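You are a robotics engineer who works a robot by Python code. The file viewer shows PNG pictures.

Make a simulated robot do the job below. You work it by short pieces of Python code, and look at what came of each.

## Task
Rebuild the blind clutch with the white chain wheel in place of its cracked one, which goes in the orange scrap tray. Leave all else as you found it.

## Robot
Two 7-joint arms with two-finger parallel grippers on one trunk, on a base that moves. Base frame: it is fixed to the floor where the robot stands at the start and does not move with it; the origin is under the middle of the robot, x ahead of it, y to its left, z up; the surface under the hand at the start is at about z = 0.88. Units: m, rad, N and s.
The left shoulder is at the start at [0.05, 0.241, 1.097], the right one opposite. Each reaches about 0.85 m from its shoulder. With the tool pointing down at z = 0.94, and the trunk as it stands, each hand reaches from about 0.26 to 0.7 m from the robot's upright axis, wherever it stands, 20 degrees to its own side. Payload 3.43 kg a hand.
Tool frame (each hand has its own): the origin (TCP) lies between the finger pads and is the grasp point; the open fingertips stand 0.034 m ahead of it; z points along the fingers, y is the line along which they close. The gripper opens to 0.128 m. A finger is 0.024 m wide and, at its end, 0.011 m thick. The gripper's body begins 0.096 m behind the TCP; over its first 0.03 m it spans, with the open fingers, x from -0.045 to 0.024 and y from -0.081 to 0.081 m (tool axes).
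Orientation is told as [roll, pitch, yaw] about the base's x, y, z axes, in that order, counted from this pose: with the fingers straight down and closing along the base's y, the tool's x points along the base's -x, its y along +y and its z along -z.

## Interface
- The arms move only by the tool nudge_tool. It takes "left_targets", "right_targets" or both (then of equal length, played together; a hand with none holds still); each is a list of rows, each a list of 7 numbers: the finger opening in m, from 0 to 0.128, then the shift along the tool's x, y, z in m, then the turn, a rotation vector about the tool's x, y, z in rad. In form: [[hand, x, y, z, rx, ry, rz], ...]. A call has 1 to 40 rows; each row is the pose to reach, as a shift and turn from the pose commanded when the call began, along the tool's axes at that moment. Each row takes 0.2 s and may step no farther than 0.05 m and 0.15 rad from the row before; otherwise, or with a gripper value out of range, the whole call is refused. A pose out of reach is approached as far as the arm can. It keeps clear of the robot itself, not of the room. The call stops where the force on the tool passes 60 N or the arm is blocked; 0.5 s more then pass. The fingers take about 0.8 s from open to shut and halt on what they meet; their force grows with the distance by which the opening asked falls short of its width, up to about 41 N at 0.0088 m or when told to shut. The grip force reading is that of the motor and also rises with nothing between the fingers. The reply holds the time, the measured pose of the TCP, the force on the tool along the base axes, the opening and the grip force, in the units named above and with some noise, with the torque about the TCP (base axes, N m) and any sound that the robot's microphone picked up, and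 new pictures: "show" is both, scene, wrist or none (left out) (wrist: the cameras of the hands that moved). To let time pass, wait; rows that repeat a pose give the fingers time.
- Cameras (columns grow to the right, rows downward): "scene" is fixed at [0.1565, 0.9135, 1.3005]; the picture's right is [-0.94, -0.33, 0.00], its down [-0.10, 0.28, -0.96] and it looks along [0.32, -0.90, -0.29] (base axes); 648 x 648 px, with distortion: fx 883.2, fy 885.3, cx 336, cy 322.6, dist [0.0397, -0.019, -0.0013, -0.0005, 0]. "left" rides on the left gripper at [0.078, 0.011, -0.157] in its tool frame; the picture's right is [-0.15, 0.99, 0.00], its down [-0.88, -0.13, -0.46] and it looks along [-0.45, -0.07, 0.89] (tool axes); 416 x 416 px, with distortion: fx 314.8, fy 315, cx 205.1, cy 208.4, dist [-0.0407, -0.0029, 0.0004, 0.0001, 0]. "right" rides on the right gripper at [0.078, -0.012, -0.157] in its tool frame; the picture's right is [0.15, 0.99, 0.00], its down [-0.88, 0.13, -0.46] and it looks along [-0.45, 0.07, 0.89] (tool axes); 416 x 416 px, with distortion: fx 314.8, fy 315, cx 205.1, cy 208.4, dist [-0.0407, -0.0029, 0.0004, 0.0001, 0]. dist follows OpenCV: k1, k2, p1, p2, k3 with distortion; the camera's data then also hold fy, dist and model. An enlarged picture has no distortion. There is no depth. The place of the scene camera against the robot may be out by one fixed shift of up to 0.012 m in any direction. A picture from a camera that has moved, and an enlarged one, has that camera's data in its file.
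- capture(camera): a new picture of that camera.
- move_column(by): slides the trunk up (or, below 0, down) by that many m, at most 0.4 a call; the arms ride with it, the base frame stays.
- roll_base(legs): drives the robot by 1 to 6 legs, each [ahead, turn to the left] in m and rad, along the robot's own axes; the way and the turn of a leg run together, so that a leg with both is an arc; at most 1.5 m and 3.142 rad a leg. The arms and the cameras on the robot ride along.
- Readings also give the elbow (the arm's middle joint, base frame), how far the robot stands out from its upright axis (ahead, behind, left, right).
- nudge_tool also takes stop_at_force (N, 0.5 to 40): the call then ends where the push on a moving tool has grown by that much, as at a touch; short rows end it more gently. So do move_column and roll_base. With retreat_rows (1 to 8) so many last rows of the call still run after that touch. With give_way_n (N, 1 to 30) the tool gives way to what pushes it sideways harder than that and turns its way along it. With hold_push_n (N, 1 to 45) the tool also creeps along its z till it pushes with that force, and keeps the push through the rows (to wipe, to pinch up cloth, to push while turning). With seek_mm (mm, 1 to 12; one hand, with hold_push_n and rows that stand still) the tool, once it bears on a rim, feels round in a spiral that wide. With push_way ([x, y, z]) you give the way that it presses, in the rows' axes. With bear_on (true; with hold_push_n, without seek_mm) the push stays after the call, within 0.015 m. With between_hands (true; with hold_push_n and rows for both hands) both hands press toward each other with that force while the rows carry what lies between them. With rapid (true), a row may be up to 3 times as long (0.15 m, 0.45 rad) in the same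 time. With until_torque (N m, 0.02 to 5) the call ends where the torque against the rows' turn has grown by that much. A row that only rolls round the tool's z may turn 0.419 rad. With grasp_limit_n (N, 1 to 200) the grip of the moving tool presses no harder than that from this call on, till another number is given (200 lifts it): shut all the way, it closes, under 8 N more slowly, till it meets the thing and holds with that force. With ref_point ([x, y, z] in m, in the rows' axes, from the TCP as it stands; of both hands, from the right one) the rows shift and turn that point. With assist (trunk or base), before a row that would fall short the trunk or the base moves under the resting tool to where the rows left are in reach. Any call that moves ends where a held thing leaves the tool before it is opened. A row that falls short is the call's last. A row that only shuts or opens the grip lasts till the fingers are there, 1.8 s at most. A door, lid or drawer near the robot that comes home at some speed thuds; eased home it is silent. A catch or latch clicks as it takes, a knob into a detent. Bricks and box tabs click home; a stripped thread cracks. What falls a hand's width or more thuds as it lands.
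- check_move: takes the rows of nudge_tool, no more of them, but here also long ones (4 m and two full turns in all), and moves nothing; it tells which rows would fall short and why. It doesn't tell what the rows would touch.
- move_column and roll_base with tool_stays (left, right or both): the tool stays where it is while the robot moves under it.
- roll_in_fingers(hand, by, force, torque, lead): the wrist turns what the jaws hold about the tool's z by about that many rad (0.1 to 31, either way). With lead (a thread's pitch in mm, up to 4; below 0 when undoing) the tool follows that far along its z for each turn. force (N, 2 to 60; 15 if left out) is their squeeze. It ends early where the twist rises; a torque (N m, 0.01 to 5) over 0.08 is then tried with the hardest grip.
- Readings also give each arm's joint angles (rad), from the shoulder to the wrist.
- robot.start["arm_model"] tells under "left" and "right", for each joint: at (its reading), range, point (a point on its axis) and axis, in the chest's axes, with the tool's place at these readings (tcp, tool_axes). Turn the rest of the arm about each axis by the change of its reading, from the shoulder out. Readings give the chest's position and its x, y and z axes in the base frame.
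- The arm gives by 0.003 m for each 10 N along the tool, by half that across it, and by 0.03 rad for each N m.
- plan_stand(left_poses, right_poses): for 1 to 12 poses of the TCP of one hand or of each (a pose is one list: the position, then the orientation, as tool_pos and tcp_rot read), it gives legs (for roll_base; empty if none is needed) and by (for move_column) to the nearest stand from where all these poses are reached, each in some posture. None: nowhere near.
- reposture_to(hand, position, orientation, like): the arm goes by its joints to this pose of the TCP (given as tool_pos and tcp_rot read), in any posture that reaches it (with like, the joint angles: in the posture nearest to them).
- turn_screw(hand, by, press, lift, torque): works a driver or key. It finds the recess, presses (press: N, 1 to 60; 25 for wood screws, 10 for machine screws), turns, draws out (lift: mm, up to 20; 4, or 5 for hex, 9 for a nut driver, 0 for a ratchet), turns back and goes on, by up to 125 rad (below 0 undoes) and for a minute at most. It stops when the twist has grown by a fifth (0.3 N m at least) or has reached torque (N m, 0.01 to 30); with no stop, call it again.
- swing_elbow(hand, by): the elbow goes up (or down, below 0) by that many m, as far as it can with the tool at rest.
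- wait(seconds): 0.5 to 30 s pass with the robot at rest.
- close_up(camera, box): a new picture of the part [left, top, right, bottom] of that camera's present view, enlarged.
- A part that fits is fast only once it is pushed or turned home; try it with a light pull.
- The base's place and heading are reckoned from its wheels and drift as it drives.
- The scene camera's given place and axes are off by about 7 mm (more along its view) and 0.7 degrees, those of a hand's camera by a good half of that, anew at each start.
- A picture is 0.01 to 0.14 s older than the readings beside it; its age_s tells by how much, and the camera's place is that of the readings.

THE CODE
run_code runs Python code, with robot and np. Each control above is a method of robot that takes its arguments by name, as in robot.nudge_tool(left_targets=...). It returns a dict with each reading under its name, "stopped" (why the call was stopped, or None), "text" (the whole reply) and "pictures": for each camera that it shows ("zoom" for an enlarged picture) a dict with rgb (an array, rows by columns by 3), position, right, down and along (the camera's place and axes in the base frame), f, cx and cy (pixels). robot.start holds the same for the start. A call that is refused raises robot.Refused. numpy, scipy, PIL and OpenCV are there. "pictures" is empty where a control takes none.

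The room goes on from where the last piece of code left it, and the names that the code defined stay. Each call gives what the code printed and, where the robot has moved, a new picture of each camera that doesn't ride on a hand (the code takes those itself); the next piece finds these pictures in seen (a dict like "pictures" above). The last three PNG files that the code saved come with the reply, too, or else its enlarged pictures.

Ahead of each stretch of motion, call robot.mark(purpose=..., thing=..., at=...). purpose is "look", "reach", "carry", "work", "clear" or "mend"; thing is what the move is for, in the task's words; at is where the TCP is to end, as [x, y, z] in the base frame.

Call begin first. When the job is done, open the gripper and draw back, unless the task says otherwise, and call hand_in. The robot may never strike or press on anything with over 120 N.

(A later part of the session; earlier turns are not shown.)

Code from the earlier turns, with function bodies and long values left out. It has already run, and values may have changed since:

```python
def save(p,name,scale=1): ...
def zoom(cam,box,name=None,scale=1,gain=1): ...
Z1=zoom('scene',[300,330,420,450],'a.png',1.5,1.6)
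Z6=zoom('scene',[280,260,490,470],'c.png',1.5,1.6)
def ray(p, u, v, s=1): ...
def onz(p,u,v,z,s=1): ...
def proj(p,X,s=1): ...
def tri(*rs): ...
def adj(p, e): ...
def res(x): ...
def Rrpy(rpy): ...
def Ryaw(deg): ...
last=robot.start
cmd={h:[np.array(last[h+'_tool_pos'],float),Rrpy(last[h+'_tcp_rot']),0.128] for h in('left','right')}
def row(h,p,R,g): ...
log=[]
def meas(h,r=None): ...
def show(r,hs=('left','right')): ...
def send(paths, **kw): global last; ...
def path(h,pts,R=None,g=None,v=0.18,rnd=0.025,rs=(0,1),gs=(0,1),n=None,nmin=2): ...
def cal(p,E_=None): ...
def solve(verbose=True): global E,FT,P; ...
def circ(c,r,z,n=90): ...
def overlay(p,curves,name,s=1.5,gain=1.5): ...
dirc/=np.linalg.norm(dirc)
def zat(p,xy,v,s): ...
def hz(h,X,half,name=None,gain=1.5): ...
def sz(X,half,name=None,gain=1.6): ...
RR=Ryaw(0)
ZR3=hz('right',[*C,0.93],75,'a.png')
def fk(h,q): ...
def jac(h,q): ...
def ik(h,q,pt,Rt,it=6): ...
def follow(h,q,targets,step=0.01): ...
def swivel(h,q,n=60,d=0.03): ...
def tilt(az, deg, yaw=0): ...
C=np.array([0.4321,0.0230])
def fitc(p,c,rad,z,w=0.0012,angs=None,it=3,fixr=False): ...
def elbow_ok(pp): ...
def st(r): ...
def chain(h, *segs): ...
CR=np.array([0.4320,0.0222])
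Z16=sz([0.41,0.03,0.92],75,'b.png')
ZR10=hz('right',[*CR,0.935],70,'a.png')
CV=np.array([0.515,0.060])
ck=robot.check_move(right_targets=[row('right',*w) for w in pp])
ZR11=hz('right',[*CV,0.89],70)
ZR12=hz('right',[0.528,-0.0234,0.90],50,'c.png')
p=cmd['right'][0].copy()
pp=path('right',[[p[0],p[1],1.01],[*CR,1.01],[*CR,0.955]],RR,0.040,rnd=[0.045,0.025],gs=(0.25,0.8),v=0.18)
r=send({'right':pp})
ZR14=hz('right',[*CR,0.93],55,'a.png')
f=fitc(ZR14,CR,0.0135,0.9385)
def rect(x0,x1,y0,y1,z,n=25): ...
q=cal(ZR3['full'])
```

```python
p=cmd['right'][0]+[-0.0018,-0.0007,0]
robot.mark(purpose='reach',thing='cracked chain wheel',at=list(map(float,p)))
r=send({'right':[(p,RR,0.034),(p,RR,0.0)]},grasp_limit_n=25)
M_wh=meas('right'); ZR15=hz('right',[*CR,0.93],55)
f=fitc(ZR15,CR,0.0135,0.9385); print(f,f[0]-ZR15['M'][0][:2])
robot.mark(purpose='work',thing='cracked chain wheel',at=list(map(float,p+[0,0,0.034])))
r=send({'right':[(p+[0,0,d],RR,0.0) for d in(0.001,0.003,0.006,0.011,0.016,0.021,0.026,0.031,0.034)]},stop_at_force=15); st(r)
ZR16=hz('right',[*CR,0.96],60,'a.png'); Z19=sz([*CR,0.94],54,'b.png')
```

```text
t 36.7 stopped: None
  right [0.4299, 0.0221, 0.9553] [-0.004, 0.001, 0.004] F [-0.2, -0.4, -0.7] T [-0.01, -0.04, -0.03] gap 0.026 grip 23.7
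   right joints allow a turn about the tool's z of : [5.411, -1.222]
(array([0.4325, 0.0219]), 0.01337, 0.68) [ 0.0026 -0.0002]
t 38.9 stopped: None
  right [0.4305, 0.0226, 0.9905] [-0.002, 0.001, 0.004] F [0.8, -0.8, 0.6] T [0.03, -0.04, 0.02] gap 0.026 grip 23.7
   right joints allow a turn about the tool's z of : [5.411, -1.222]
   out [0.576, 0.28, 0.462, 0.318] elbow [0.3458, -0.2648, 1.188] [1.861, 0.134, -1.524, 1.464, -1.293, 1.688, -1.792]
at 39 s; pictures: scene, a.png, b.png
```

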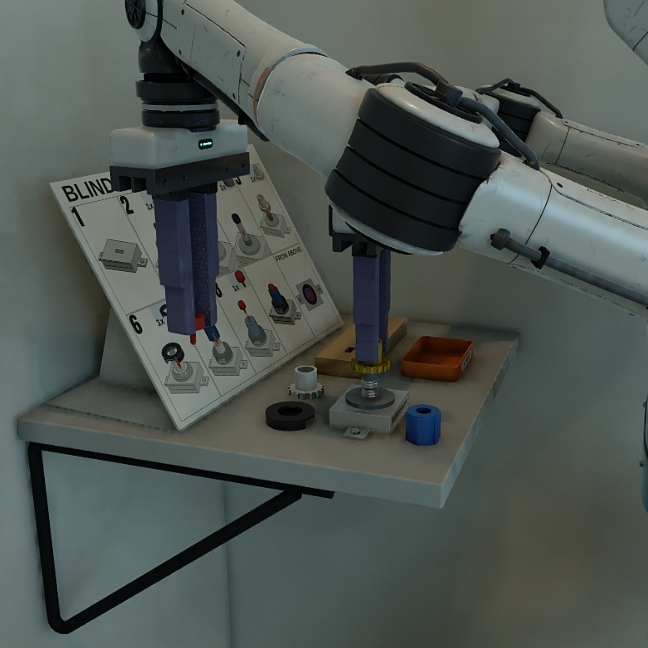

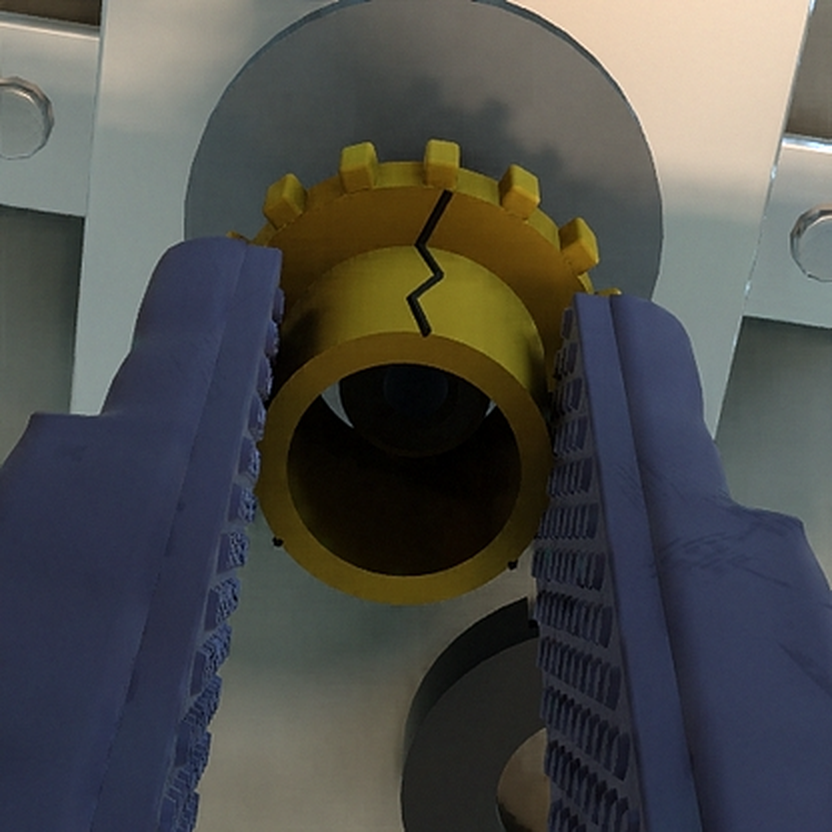

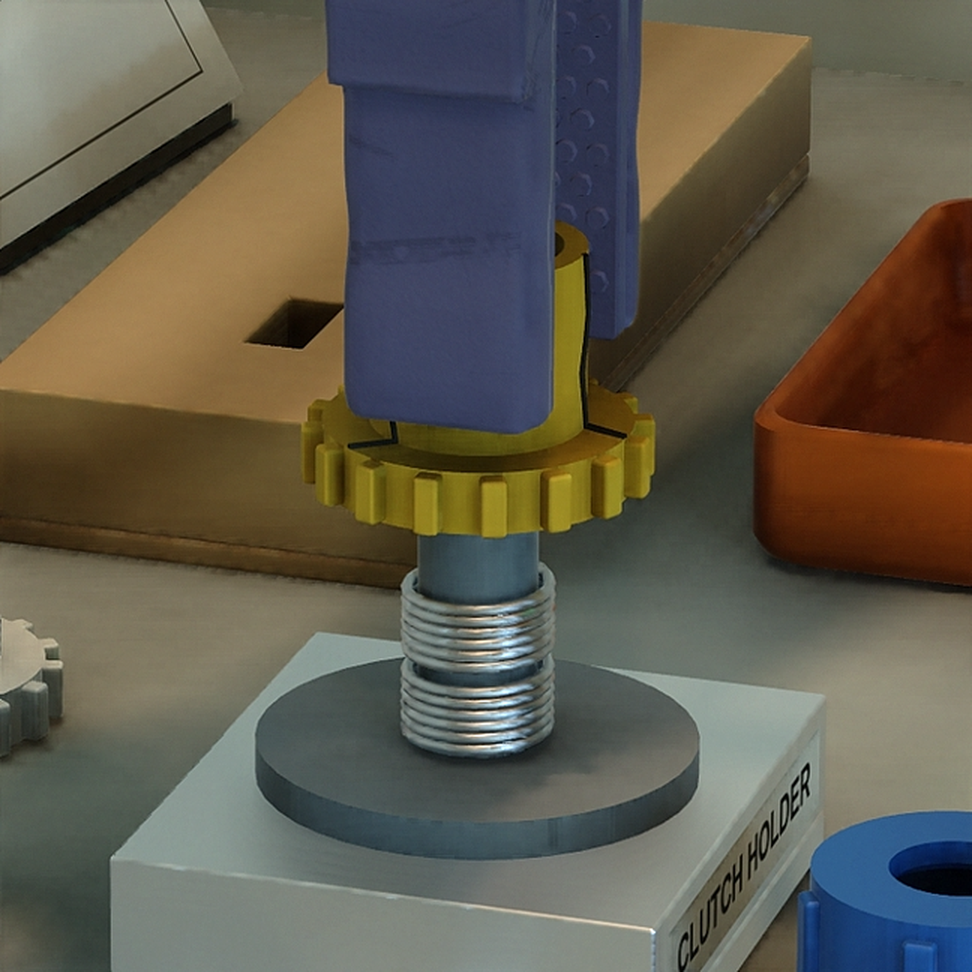

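```python
p=cmd['right'][0].copy()
robot.mark(purpose='carry',thing='cracked chain wheel',at=[float(p[0]),float(p[1]),1.02])
r=send({'right':path('right',[[p[0],p[1],1.02]],v=0.08)}); st(r)
r=robot.swing_elbow(hand='right',by=0.085); last={**last,**r}; show(r,['right']); st(r)
WB=np.array([-0.0026,0,0.049])
def ptpath(h,ref,pts,R,**kw):
    c0=list(cmd[h]); cmd[h]=[c0[0]+c0[1]@ref,c0[1],c0[2]]; pp=path(h,pts,R,**kw); cmd[h]=c0
    return [(p-Rm@ref,Rm,g) for p,Rm,g in pp]
def fpts(p,R,g):
    X=np.array([[x,s*(g/2+t*(0.011 if z>0 else 0.015)),z] for x in(-0.012,0,0.012) for s in(-1,1) for t in(0,1) for z in np.arange(0.035,-0.09,-0.003)]); return p+X@R.T
for az,t,yaw in((60,28,30),(60,30,30),(60,33,30),(50,32,30),(70,30,30)):
    Rt=tilt(az,t,yaw); w=np.array([0.3965,-0.168,0.882+0.022*np.sin(np.radians(t))])
    pp=ptpath('right',WB,[[0.402,-0.158,0.972],w],Rt,rs=(0.03,0.62),rnd=0.05,v=0.15)
    o=follow('right',last['right_joint angles'],[(a,b) for a,b,_ in pp]); X=fpts(pp[-1][0],Rt,0.044); Y=X[X[:,2]<0.903]
    print(az,t,yaw,len(pp),min(x[2] for x in o),o[-1][0].round(2),max(x[0][5] for x in o),'fingers in tray',Y.min(0),Y.max(0))
```

```text
t 39.9 stopped: None
  right [0.4295, 0.0225, 1.0209] [-0.004, 0.001, 0.002] F [-1.6, -0.7, 0.0] T [-0.03, -0.02, 0.03] gap 0.026 grip 24.2
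   right joints allow a turn about the tool's z of : [5.411, -1.222]
   out [0.576, 0.28, 0.462, 0.316] elbow [0.3402, -0.2599, 1.2039] [1.918, 0.122, -1.504, 1.414, -1.244, 1.73, -1.815]
t 41.0 stopped: None
  right [0.4291, 0.0228, 1.0209] [-0.004, 0.001, 0.004] F [0.2, 1.1, 0.2] T [-0.01, 0.02, 0.01] gap 0.026 grip 24.0
   out [0.576, 0.28, 0.463, 0.308] elbow [0.2932, -0.2441, 1.2897] [2.26, 0.066, -1.96, 1.415, -0.831, 1.421, -1.995]
60 28 30 13 -0.2996 [ 2.1   0.25 -2.11  1.6  -1.01  1.7  -2.56] 1.8542580640873019 fingers in tray [ 0.3704 -0.1454  0.8931] [ 0.3972 -0.1279  0.9029]
60 30 30 13 -0.2906 [ 2.09  0.22 -2.12  1.56 -1.    1.73 -2.57] 1.8830436441809635 fingers in tray [ 0.3803 -0.1452  0.8928] [ 0.3974 -0.1276  0.9008]
60 33 30 14 -0.2773 [ 2.07  0.17 -2.13  1.51 -0.99  1.77 -2.58] 1.936798162673439 fingers in tray [ 0.3804 -0.1449  0.8923] [ 0.3984 -0.1259  0.903 ]
50 32 30 14 -0.2902 [ 2.03  0.22 -2.11  1.46 -0.96  1.79 -2.64] 1.9569665459806704 fingers in tray [ 0.3817 -0.1452  0.8949] [ 0.3989 -0.1277  0.9028]
70 30 30 13 -0.2847 [ 2.13  0.2  -2.13  1.64 -1.03  1.68 -2.5 ] 1.839547746170583 fingers in tray [ 0.3693 -0.1452  0.8909] [ 0.3966 -0.1261  0.9027]
at 41 s; pictures: scene
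```

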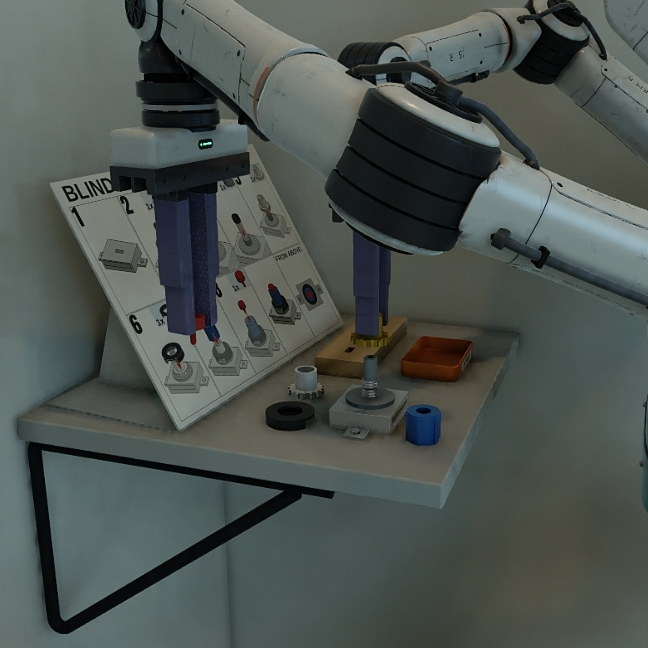

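```python
cmd['right'][0]=meas('right')[0]
def bpts(p,R):
    X=np.array([[x,y,z] for x in np.linspace(-0.045,0.024,6) for y in np.linspace(-0.081,0.081,12) for z in(-0.096,-0.126)]); return p+X@R.T
for az,t,yaw in((68,35,40),(68,37,40),(72,37,45),(68,39,45),(75,39,50)):
    Rt=tilt(az,t,yaw); w=np.array([0.398,-0.165,0.882+0.022*np.sin(np.radians(t))])
    pp=ptpath('right',WB,[[0.404,-0.152,0.972],w],Rt,rs=(0.0,0.66),rnd=0.05,v=0.15)
    o=follow('right',last['right_joint angles'],[(a,b) for a,b,_ in pp]); X=fpts(pp[-1][0],Rt,0.044); Y=X[X[:,2]<0.903]
    print(az,t,yaw,len(pp),min(x[2] for x in o),o[-1][0].round(2),round(max(x[0][5] for x in o),3),'fingers in tray',Y.min(0),Y.max(0),'spindle',min(np.linalg.norm(bpts(a,b)-[*CR,0.953],axis=1).min() for a,b,_ in pp).round(3))
    print('    ',robot.check_move(right_targets=[row('right',*w) for w in pp])['text'],[x[2] for x in o])
```

```text
68 35 40 15 -0.264 [ 2.07  0.13 -2.12  1.53 -1.04  1.78 -2.69] 1.938 fingers in tray [ 0.3769 -0.1437  0.8924] [ 0.3947 -0.1238  0.9028] spindle 0.047
     every row is in reach [-0.2438, -0.2437, -0.243, -0.2416, -0.2407, -0.2386, -0.2368, -0.2358, -0.2362, -0.2504, -0.2588, -0.2618, -0.2631, -0.2638, -0.264]
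68 37 40 15 -0.2551 [ 2.06  0.1  -2.13  1.5  -1.03  1.81 -2.69] 1.964 fingers in tray [ 0.377  -0.1435  0.8921] [ 0.3948 -0.1236  0.9024] spindle 0.043
     every row is in reach [-0.2436, -0.2429, -0.2414, -0.2402, -0.2372, -0.2338, -0.2306, -0.2283, -0.2273, -0.2413, -0.2499, -0.253, -0.2542, -0.2549, -0.2551]
72 37 45 16 -0.2549 [ 2.07  0.1  -2.12  1.54 -1.06  1.8  -2.74] 1.946 fingers in tray [ 0.3746 -0.1447  0.8924] [ 0.3922 -0.1246  0.9026] spindle 0.052
     every row is in reach [-0.2436, -0.2429, -0.2415, -0.2391, -0.2376, -0.2343, -0.2312, -0.2288, -0.2278, -0.2324, -0.2453, -0.2513, -0.2533, -0.2542, -0.2547, -0.2549]
68 39 45 17 -0.2483 [ 2.03  0.08 -2.12  1.47 -1.04  1.85 -2.78] 1.995 fingers in tray [ 0.3753 -0.1444  0.8932] [ 0.3931 -0.1243  0.9029] spindle 0.045
     every row is in reach [-0.2436, -0.2428, -0.2412, -0.2386, -0.2368, -0.2329, -0.2286, -0.2247, -0.2218, -0.2203, -0.2299, -0.2402, -0.2449, -0.2466, -0.2476, -0.2481, -0.2483]
75 39 50 18 -0.2465 [ 2.06  0.07 -2.12  1.55 -1.08  1.82 -2.8 ] 1.97 fingers in tray [ 0.3727 -0.1458  0.8926] [ 0.3899 -0.1256  0.9025] spindle 0.053
     every row is in reach [-0.2435, -0.2426, -0.2408, -0.2381, -0.2363, -0.2325, -0.2283, -0.2246, -0.2218, -0.2203, -0.2207, -0.2339, -0.2414, -0.2444, -0.2454, -0.2461, -0.2464, -0.2465]
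at 41 s; pictures: scene
```

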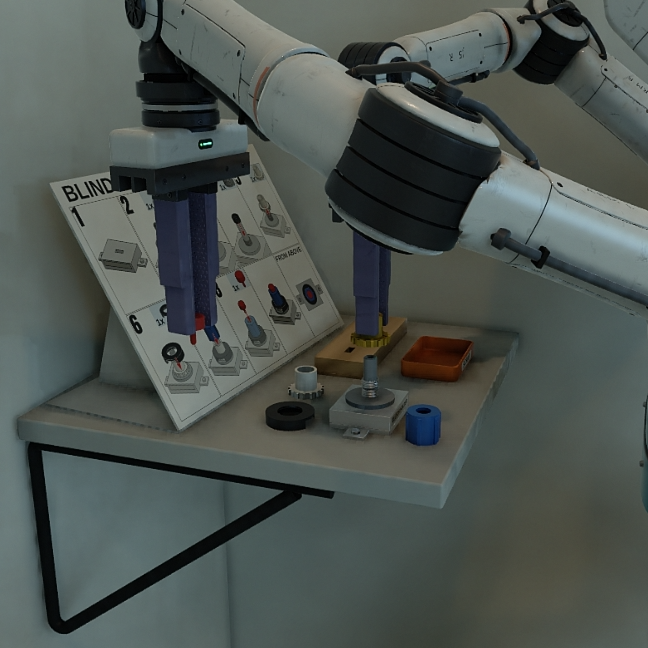

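```python
Rt=tilt(68,37,40); w=np.array([0.398,-0.165,0.882+0.022*np.sin(np.radians(37))])
pp=ptpath('right',WB,[[0.403,-0.155,0.974],w+[0,0,0.016]],Rt,rs=(0.0,0.72),rnd=0.045,v=0.15)
assert elbow_ok(pp)
robot.mark(purpose='carry',thing='cracked chain wheel',at=list(map(float,w-Rt@WB)))
r=send({'right':pp}); st(r)
ZR17=hz('right',w,100,'a.png'); Z20=sz(w+[0,0,0.01],60,'b.png'); save(ZR17['full'],'c.png',2)
```

```text
predicted elbow y min -0.2567
t 44.2 stopped: None
  right [0.4079, -0.1389, 0.9531] [-0.345, 0.558, 0.598] F [0.7, -0.2, 0.0] T [0.01, -0.01, 0.01] gap 0.026 grip 24.2
   right joints allow a turn about the tool's z of : [5.934, -0.349]
   out [0.576, 0.28, 0.463, 0.323] elbow [0.3238, -0.2552, 1.2414] [2.082, 0.106, -2.112, 1.497, -1.019, 1.84, -2.704]
at 44 s; pictures: scene, a.png, b.png, c.png
```

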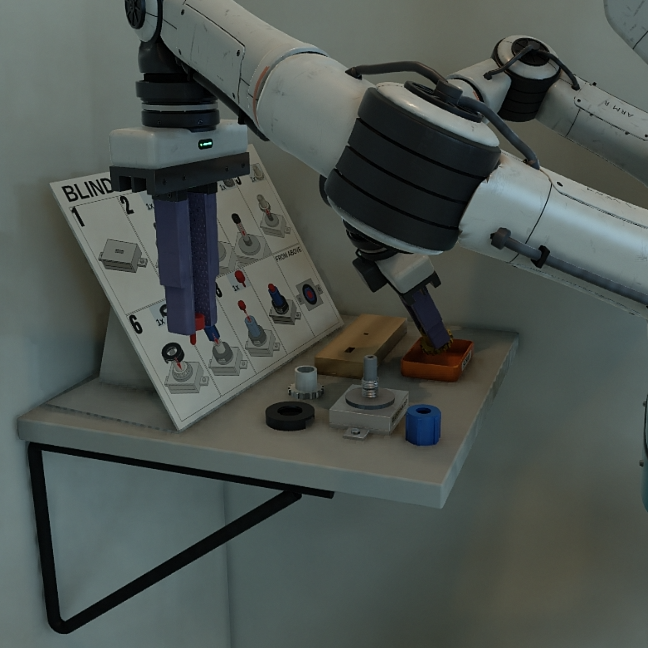

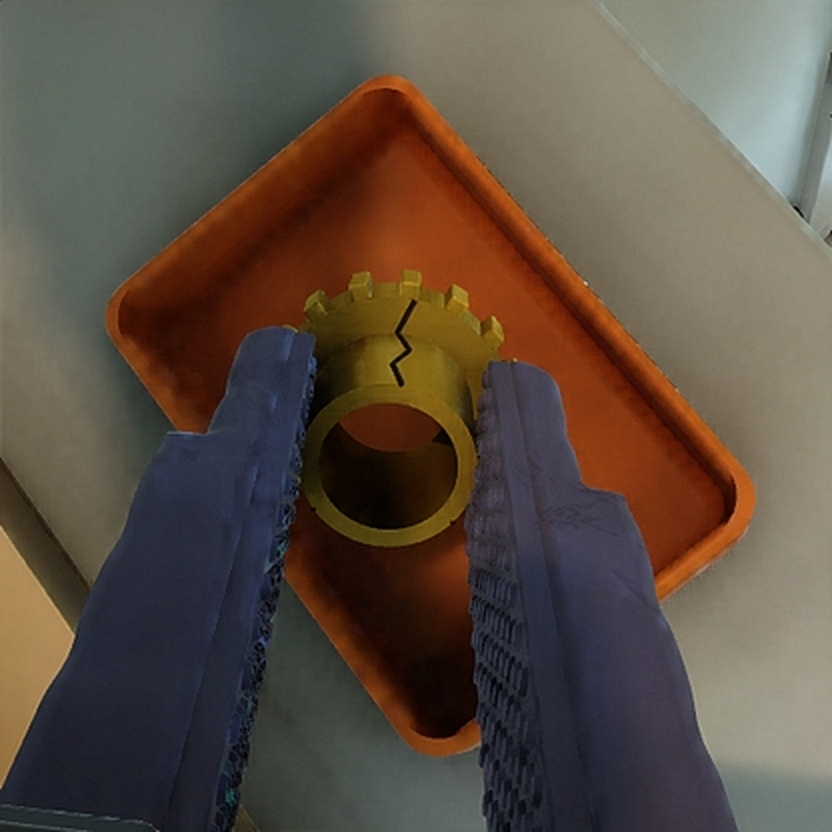

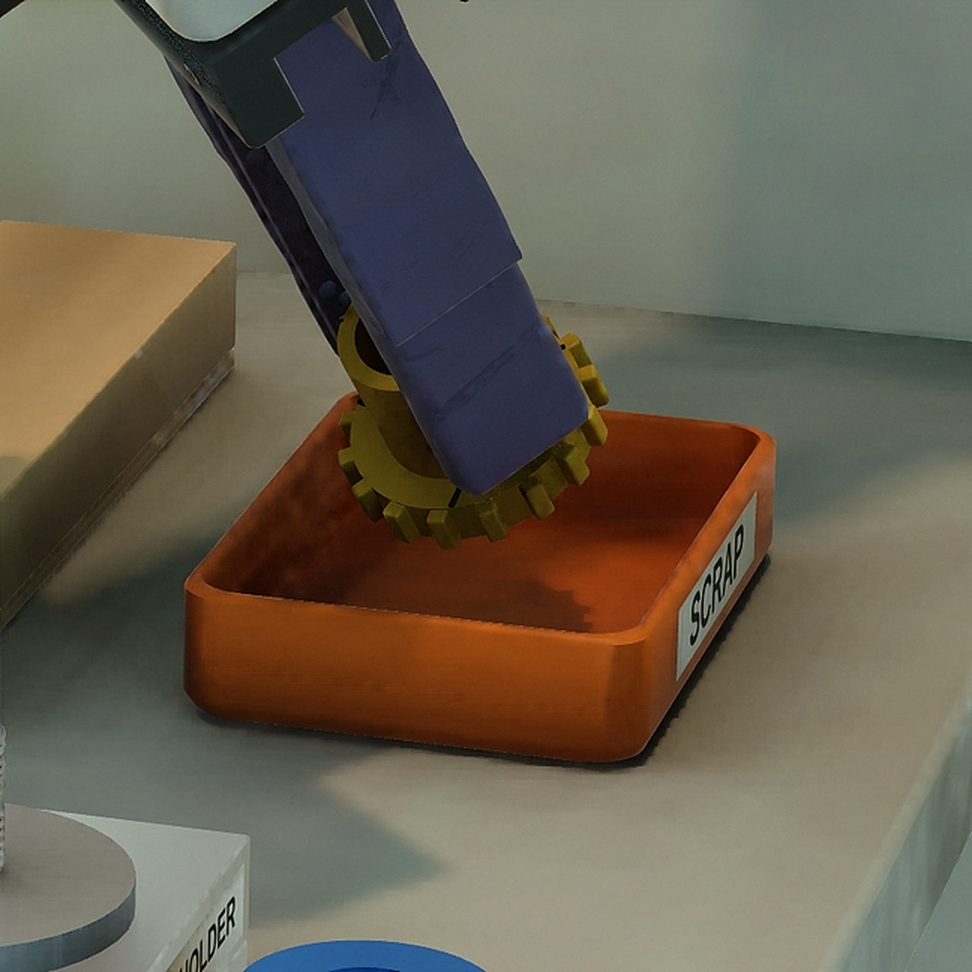

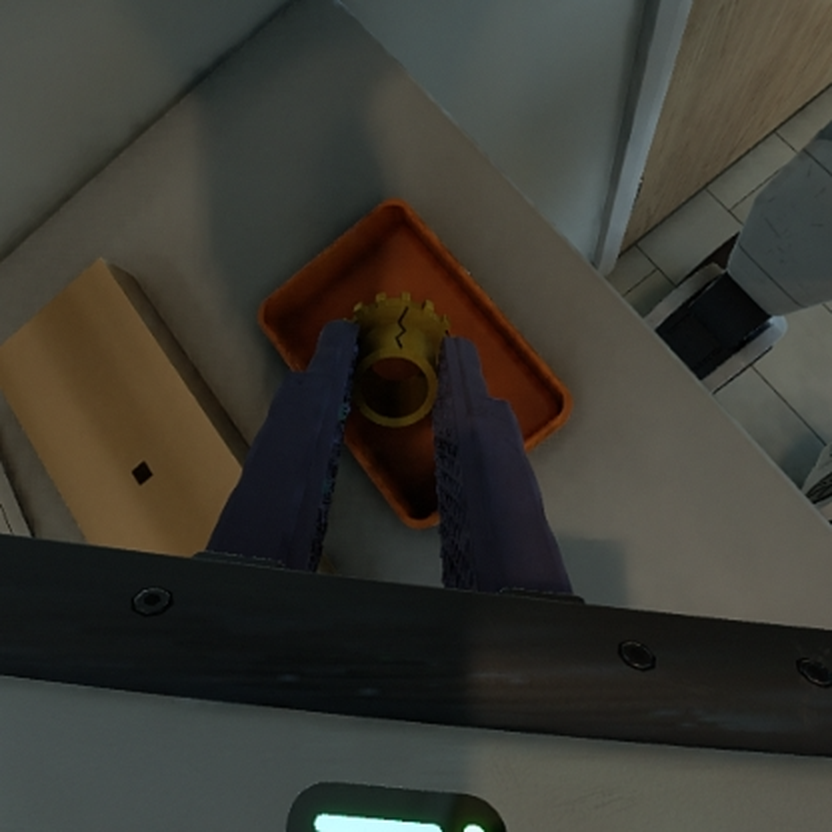

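```python
print('wall',onz(cal(ZR17['full']),150,126,0.879,2),onz(cal(ZR17['full']),20,245,0.879,2))
p=cmd['right'][0].copy()
r=send({'right':[(p-[0,0,d],Rt,0.0) for d in(0.004,0.008,0.011,0.013,0.0145,0.016,0.0175,0.019,0.0205,0.022,0.0235)]},stop_at_force=2.0); st(r)
if r['stopped']:
    p=cmd['right'][0].copy()
    robot.mark(purpose='clear',thing='cracked chain wheel',at=list(map(float,p)))
    r=send({'right':[(p,Rt,0.044)]})
ZR18=hz('right',w,100,'a.png'); Z21=sz(w+[0,0,0.01],60,'b.png')
```

```text
wall [ 0.4234 -0.3448  0.879 ] [ 0.51   -0.3438  0.879 ]
t 46.1 stopped: stopped in row 7 (right hand): the force on the tool changed by as much as was asked; the commanded pose now lies on the row's line, as far along as the tool got
  right [0.4093, -0.1396, 0.9379] [-0.345, 0.558, 0.598] F [-0.1, -0.2, 0.4] T [-0.01, 0.0, 0.02] gap 0.026 grip 24.4
   right joints allow a turn about the tool's z of : [5.934, -0.349]
   stopped in row 7 (right hand) : the force on the tool changed by as much as was asked; the commanded pose now lies on the row's line, as far along as the tool got
   out [0.576, 0.28, 0.463, 0.322] elbow [0.3309, -0.2558, 1.2312] [2.053, 0.103, -2.121, 1.503, -1.04, 1.815, -2.69]
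t 47.0 stopped: None
  right [0.4093, -0.1396, 0.9379] [-0.345, 0.558, 0.598] F [0.1, 0.4, -0.6] T [0.05, 0.03, 0.0] gap 0.044 grip 0.0
   left_mean force : [-0.1, 0.37, 0.07]
   right_mean force : [0.3, 0.19, 0.21]
   right joints allow a turn about the tool's z of : [5.934, -0.349]
at 47 s; pictures: scene, a.png, b.png
```

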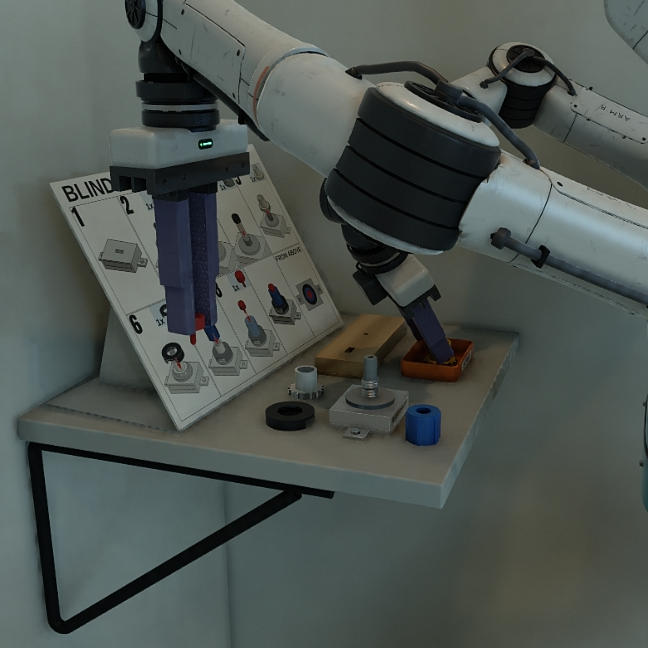

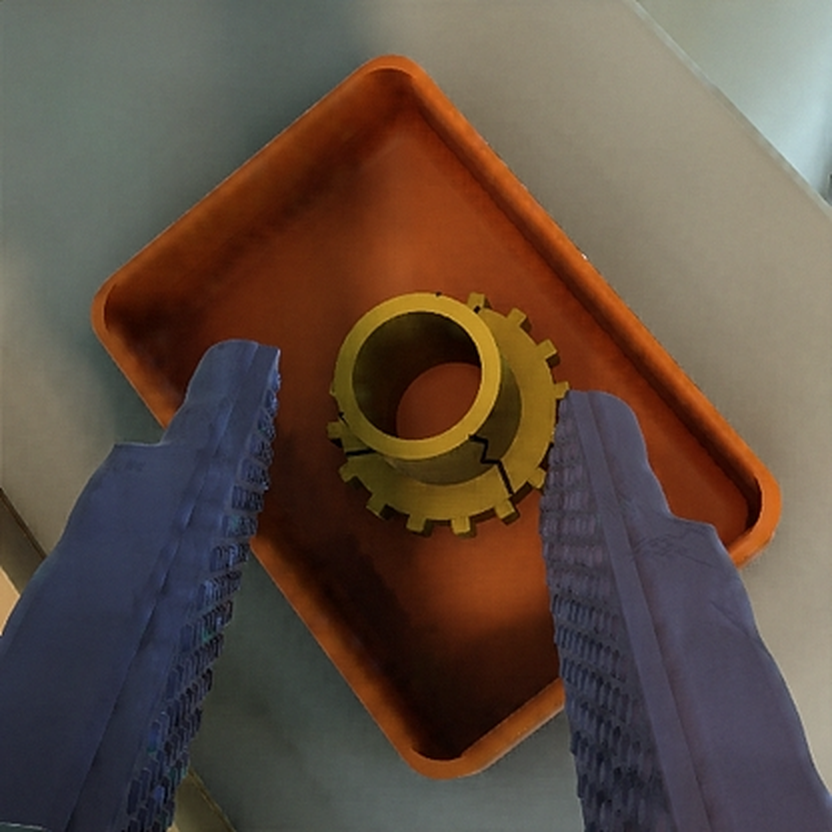

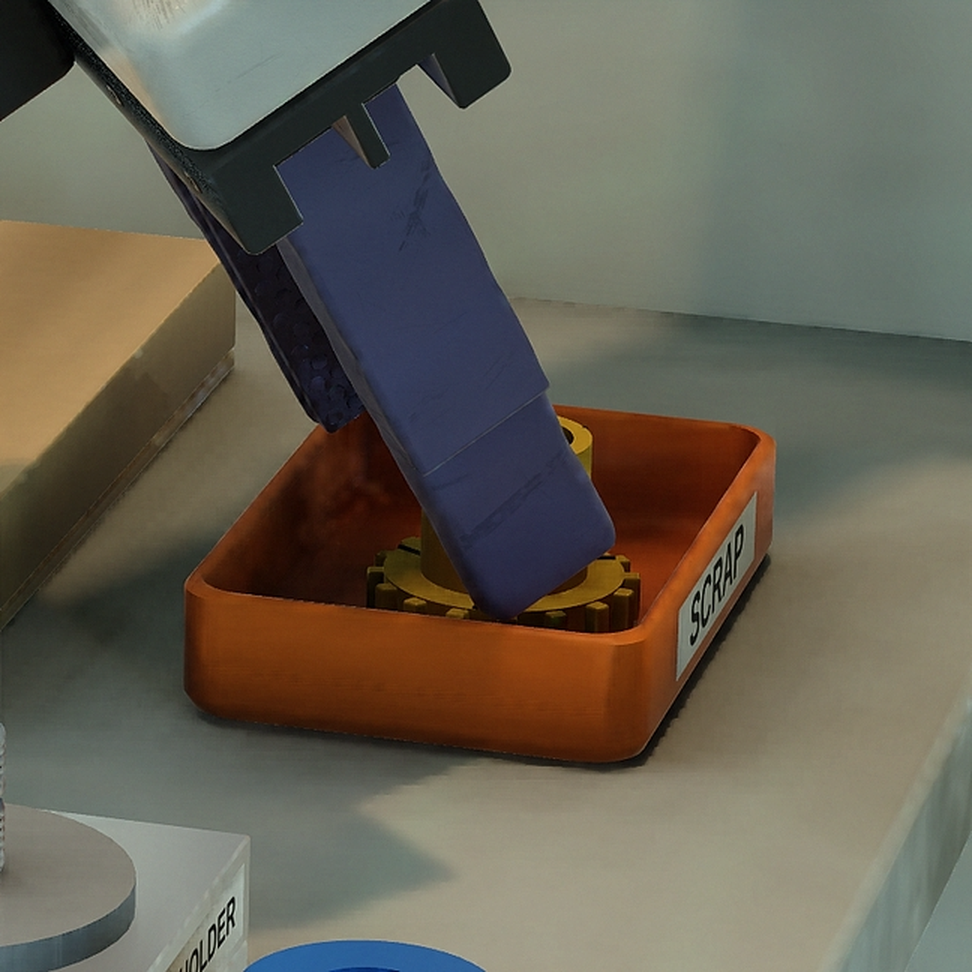

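```python
W=np.array([0.5280,-0.0228]); TIP=np.array([0,0,0.035]); t0=cmd['right'][0]+Rt@TIP
best=None
for rs in((0.1,0.78),(0.15,0.8),(0.2,0.85),(0.2,0.8)):
    pp=ptpath('right',TIP,[t0+[0.005,0.012,0.048],[*W,0.965],[*W,0.892]],RR,g=0.042,rs=rs,rnd=[0.02,0.035],v=0.16)
    o=follow('right',last['right_joint angles'],[(a,b) for a,b,_ in pp])
    ck=robot.check_move(right_targets=[row('right',*w) for w in pp])['text']; ym=min(x[2] for x in o)
    print(rs,len(pp),ym,max(x[0][5] for x in o),min(x[0][6] for x in o),min(np.linalg.norm(np.vstack([bpts(a,b),fpts(a,b,g)])-[*CR,0.953],axis=1).min() for a,b,g in pp).round(3),ck)
    if best is None and ck.startswith('every') and ym>-0.26: best=pp
assert best is not None
robot.mark(purpose='reach',thing='white chain wheel',at=[*map(float,W),0.926])
r=send({'right':best+[(best[-1][0]-[0,0,0.0005],RR,0.042)]}); st(r)
ZR19=hz('right',[*W,0.90],55,'a.png'); Z22=sz([*W,0.90],54,'b.png')
f=fitc(ZR19,W,0.0134,0.911); print(f,f[0]-ZR19['M'][0][:2],ZR19['age_s'])
```

```text
(0.1, 0.78) 15 -0.2584 1.8743256190046298 -2.7212424343162787 0.043 every row is in reach
(0.15, 0.8) 15 -0.2554 1.900579147073395 -2.727935957073092 0.043 every row is in reach
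(0.2, 0.85) 15 -0.2554 1.9173607842609424 -2.7533765584004017 0.043 every row is in reach
(0.2, 0.8) 17 -0.2556 1.9273493852762063 -2.762791539765296 0.043 every row is in reach
t 50.4 stopped: None
  right [0.5285, -0.0224, 0.9265] [-0.002, 0.001, 0.005] F [0.3, -0.9, -0.3] T [0.02, -0.02, 0.0] gap 0.044 grip 0.1
   right joints allow a turn about the tool's z of : [5.411, -0.873]
   out [0.576, 0.28, 0.463, 0.321] elbow [0.336, -0.2485, 1.2168] [1.984, 0.084, -2.053, 1.18, -1.007, 1.358, -2.213]
(array([ 0.5272, -0.0223]), 0.01381, 0.35) [-0.0013  0.0001] 0.018
at 50 s; pictures: scene, a.png, b.png
```

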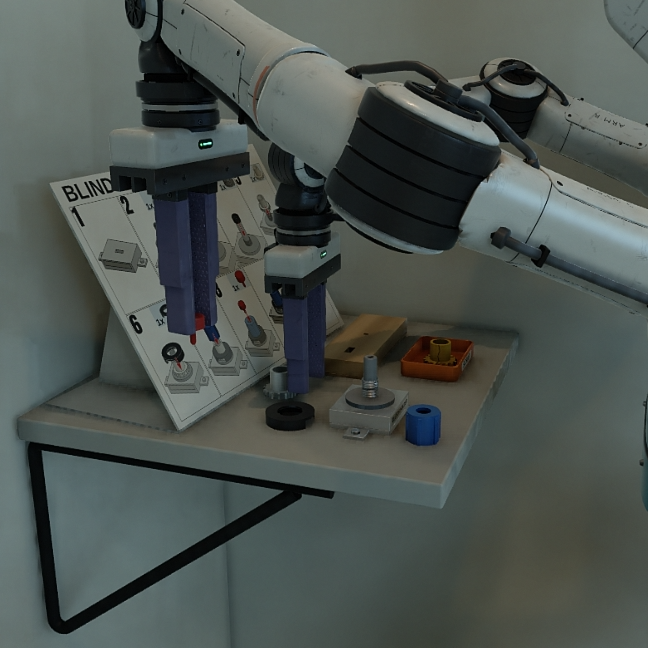

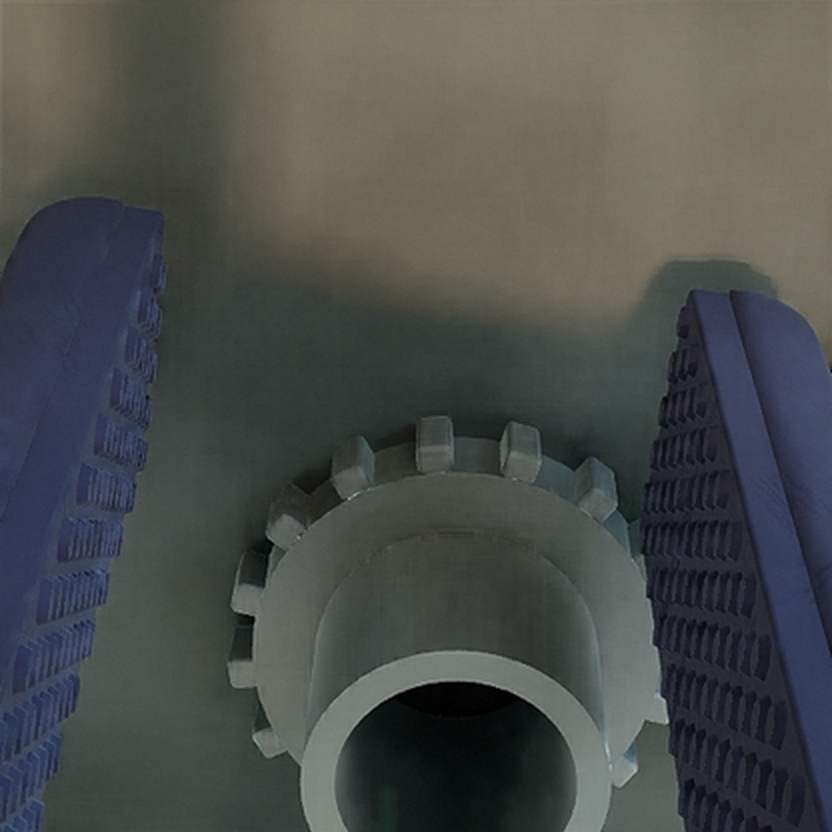

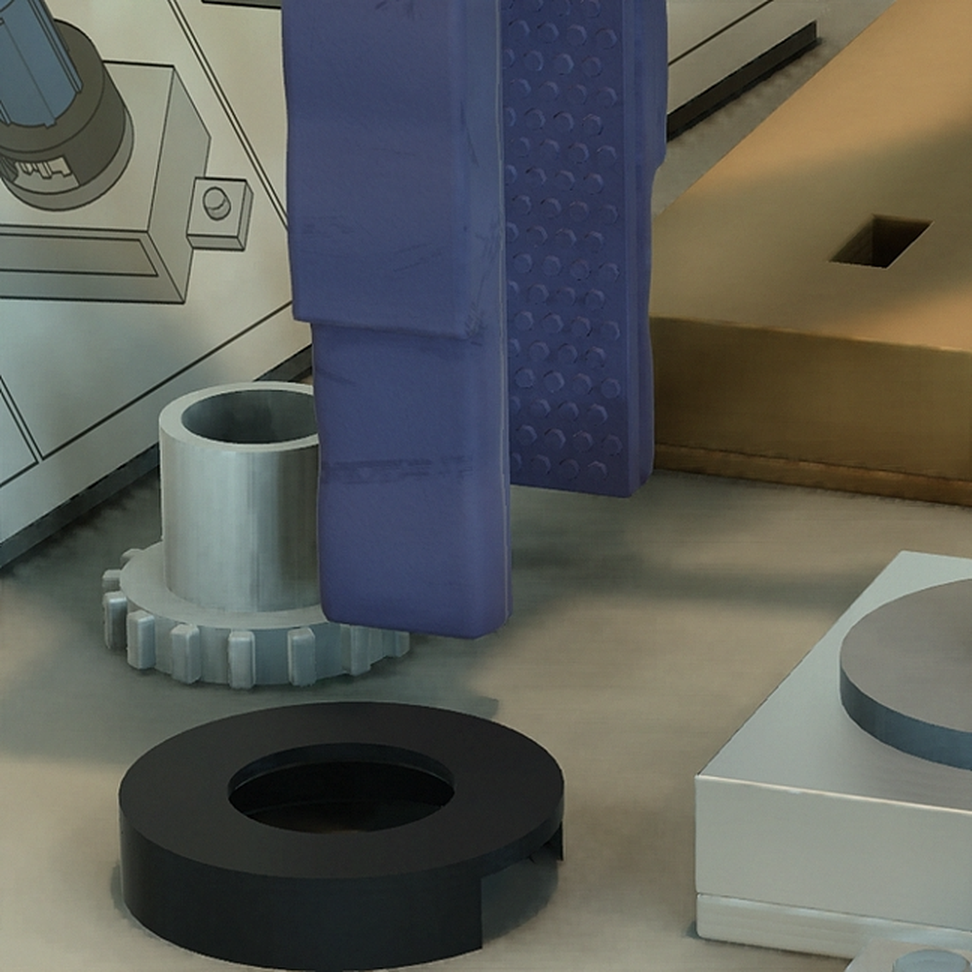

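```python
print(log[-1]['text'])
for a,b,g in best[-8:]:
    X=fpts(a,b,g); d=np.hypot(np.maximum(np.linalg.norm(X[:,:2]-W,axis=1)-0.0135,0),np.maximum(X[:,2]-0.911,0)); print(a+b@TIP,d.min().round(4))
g0=onz(cal(ZR19),456,790,0.911,2); print(g0,tri(ray(cal(ZR19),456,790,2),ray(cal(Z22),258,417,1.5)))
ZR20=hz('right',[g0[0]-0.005,g0[1],0.905],55,'a.png')
f=fitc(ZR20,g0,0.0134,0.911); print(f,f[0]-ZR20['M'][0][:2]); print(fitc(ZR20,f[0],0.0104,0.911,w=0.0006))
Z23=sz([0.49,0.02,0.91],100,'b.png')
```

```text
t: 50.4
left_tool_pos: [0.5293, 0.243, 1.0801]
left_tcp_rot: [0.001, -0.004, -0.172]
left_wrist_force: [-0.2, -0.5, 0.4]
left_ft_torque: [-0.01, 0.02, 0.02]
left_finger_gap: 0.0205
left_finger_force: 41.0
left_joint angles: [2.035, 0.599, -1.639, 1.206, -1.276, 1.881, -2.672]
left_elbow: [0.2896, 0.3971, 1.2191]
right_tool_pos: [0.5285, -0.0224, 0.9265]
right_tcp_rot: [-0.002, 0.001, 0.005]
right_wrist_force: [0.3, -0.9, -0.3]
right_ft_torque: [0.02, -0.02, 0.0]
right_finger_gap: 0.044
right_finger_force: 0.1
right_joint angles: [1.984, 0.084, -2.053, 1.18, -1.007, 1.358, -2.213]
right_elbow: [0.336, -0.2485, 1.2168]
right joints allow a turn about the tool's z of: [5.411, -0.873]
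trunk travel left (down, up): [-0.27, 0.131]
robot x, y, heading: [-0.0022, 0.0001, 0.001]
stands out: [0.576, 0.28, 0.463, 0.321]
chest position: [-0.0009, 0.0001, 1.0994]
chest axes: [[1.0, 0.0, 0.0], [0.0, 1.0, 0.0], [0.0, 0.0, 1.0]]
[ 0.482  -0.0698  0.9623] 0.0541
[ 0.501  -0.0504  0.9634] 0.0489
[ 0.5185 -0.0325  0.9594] 0.0475
[ 0.5273 -0.0235  0.9406] 0.0305
[ 0.528  -0.0228  0.9209] 0.0125
[ 0.528  -0.0228  0.9055] 0.0075
[ 0.528  -0.0228  0.8955] 0.0075
[ 0.528  -0.0228  0.892 ] 0.0075
[ 0.557 -0.015  0.911] (array([ 0.558 , -0.0149,  0.9096]), [0.0001, 0.0001])
(array([ 0.5566, -0.0152]), 0.01336, 0.97) [0.0281 0.0072]
(array([ 0.5567, -0.0151]), 0.01041, 1.0)
at 50 s; pictures: a.png, b.png
```

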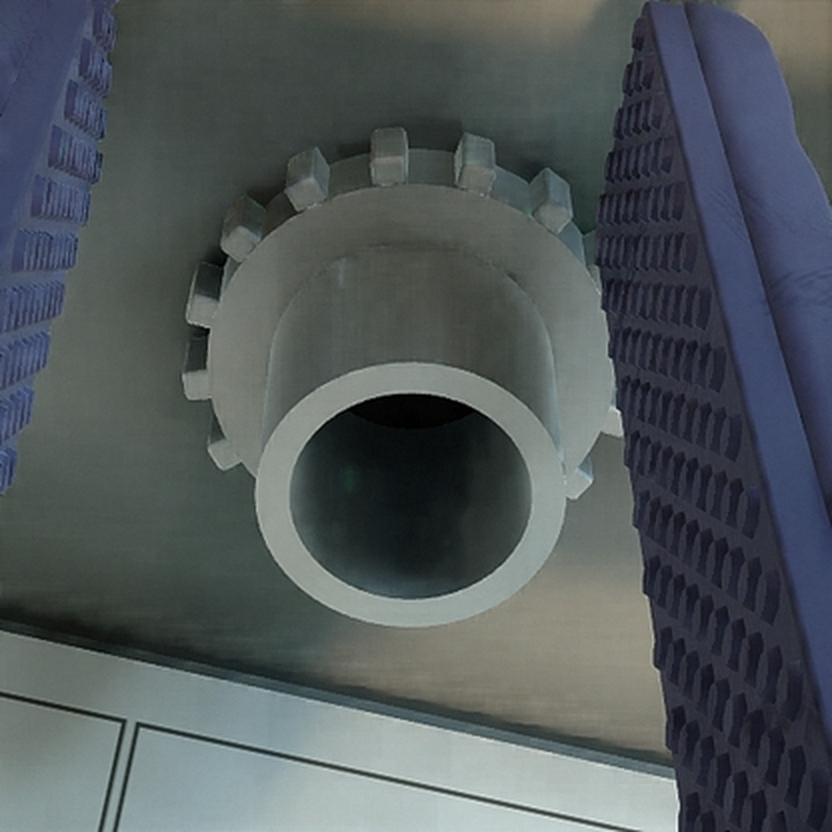

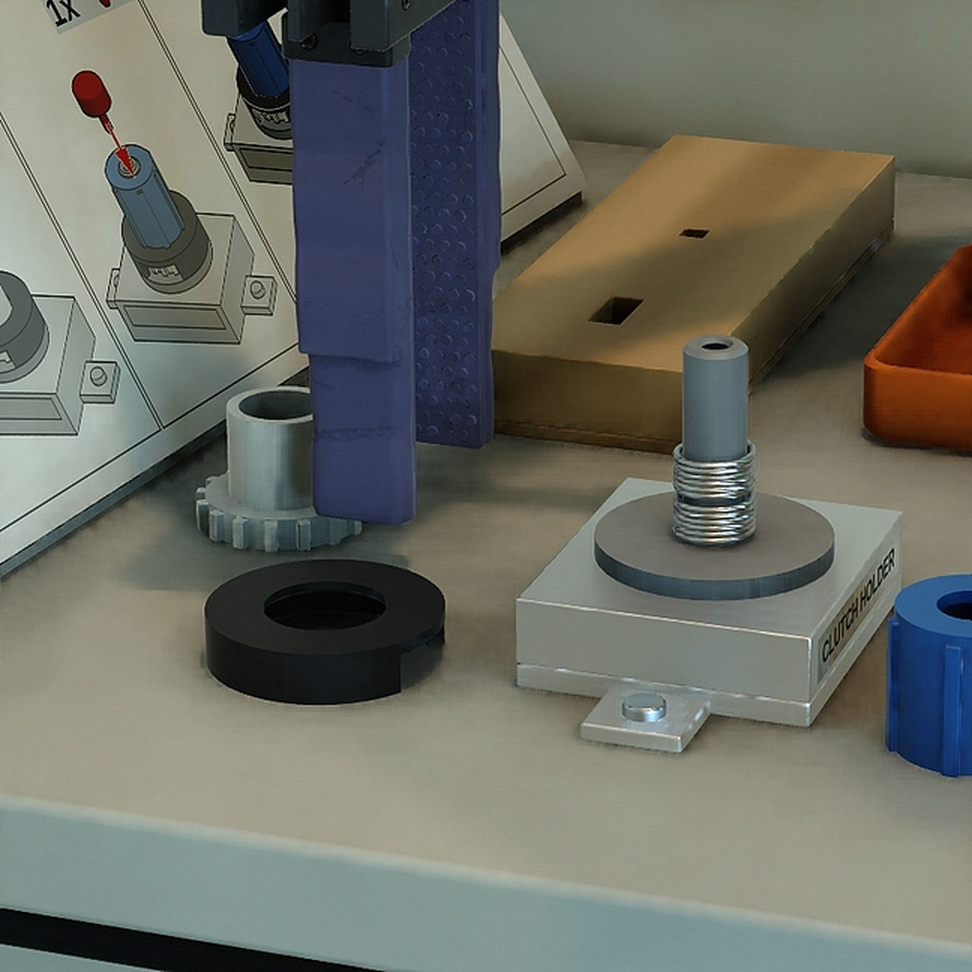

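```python
p=cmd['right'][0].copy(); cmd['right'][2]=0.044; d=np.array([0.0280,0.0073,0]); W=np.array([0.557,-0.015])
pp=path('right',[p+[0.011,0.006,0],p+d],v=0.06,rnd=0.008)
ck=robot.check_move(right_targets=[row('right',*w) for w in pp])['text']; assert ck.startswith('every'),ck
robot.mark(purpose='reach',thing='white chain wheel',at=list(map(float,p+d)))
r=send({'right':pp+[(p+d-[0,0,0.0005],RR,0.044)]}); st(r)
ZR21=hz('right',[*W,0.90],55,'a.png')
f=fitc(ZR21,W,0.0134,0.9105); print(f,f[0]-ZR21['M'][0][:2],ZR21['age_s'])
```

```text
t 51.8 stopped: None
  right [0.5539, -0.0148, 0.9247] [0.0, 0.001, 0.005] F [-0.2, 0.2, -0.1] T [0.03, 0.01, -0.03] gap 0.044 grip 0.0
   right joints allow a turn about the tool's z of : [5.411, -0.698]
   out [0.603, 0.28, 0.463, 0.3] elbow [0.3437, -0.2242, 1.196] [1.927, 0.007, -2.044, 0.981, -1.009, 1.414, -2.306]
(array([ 0.5581, -0.0146]), 0.01348, 0.94) [0.0042 0.0002] 0.022
at 52 s; pictures: scene, a.png
```

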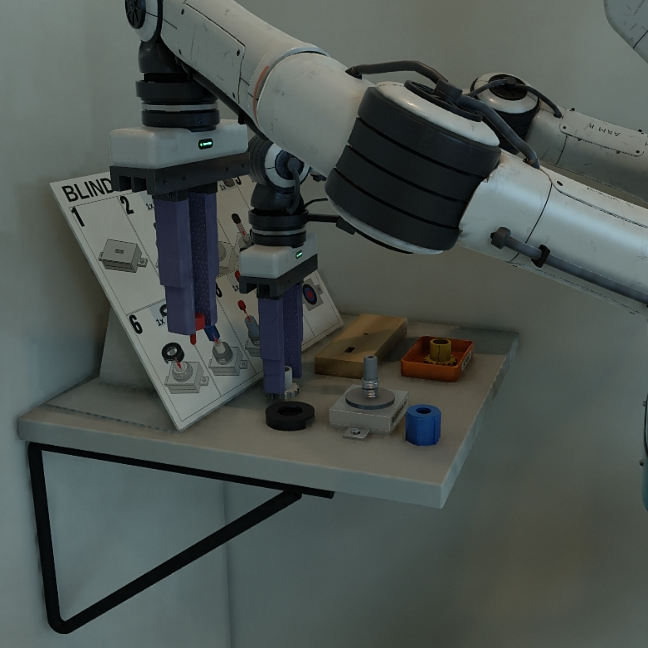

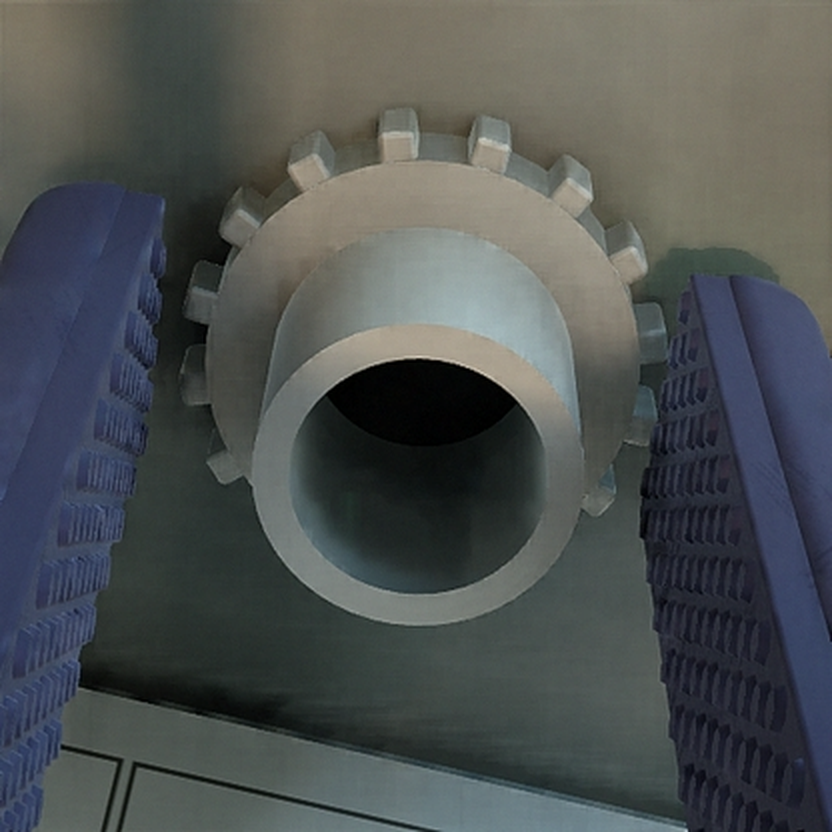

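```python
p=cmd['right'][0]+[0.003,0.0002,0]
r=send({'right':[(p,RR,0.036),(p,RR,0.0)]},grasp_limit_n=25)
assert 0.024<r['right_finger_gap']<0.028
M_w=meas('right'); ZR22=hz('right',[*W,0.90],55)
f=fitc(ZR22,W,0.0134,0.9105); relW=f[0]-ZR22['M'][0][:2]; print(f,relW,ZR22['age_s'])
cmd['right'][0]=M_w[0].copy(); p=cmd['right'][0].copy()
T=np.array([0.4325,0.0222])-relW
pp=path('right',[[p[0],p[1],1.025],[*T,1.025],[*T,1.006]],rnd=[0.06,0.018],v=0.16)+[([*T,1.0055],RR,0.0)]
assert elbow_ok(pp)
robot.mark(purpose='carry',thing='white chain wheel',at=[*map(float,T),0.953])
r=send({'right':pp}); st(r)
ZR23=hz('right',[*CR,0.965],62,'a.png'); Z24=sz([*CR,0.945],54,'b.png')
zt=ZR23['M'][0][2]-(M_w[0][2]-0.9105)
print('wheel',fitc(ZR23,ZR23['M'][0][:2]+relW,0.0134,zt),'flange',fitc(ZR23,CR,0.028,0.9064,w=0.001,angs=list(range(70,125,2))+list(range(235,290,2))))
```

```text
t 53.2 stopped: None
  right [0.5579, -0.0153, 0.9249] [0.0, 0.003, 0.005] F [0.4, -1.0, -0.3] T [-0.03, -0.01, -0.03] gap 0.0256 grip 23.8
   right joints allow a turn about the tool's z of : [5.411, -0.698]
(array([ 0.5569, -0.0151]), 0.01263, 0.35) [-0.001   0.0002] 0.026
predicted elbow y min -0.2476
t 55.9 stopped: None
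  right [0.4329, 0.0231, 1.0057] [0.0, 0.001, 0.003] F [0.1, 0.1, 0.7] T [0.02, -0.02, -0.01] gap 0.0256 grip 23.7
   right joints allow a turn about the tool's z of : [5.411, -1.222]
   out [0.576, 0.28, 0.463, 0.31] elbow [0.3042, -0.2421, 1.2798] [2.215, 0.073, -1.948, 1.428, -0.878, 1.407, -1.976]
wheel (array([0.4322, 0.0245]), 0.01343, 0.3) flange (array([0.433 , 0.0222]), 0.02814, 0.88)
at 56 s; pictures: scene, a.png, b.png
```

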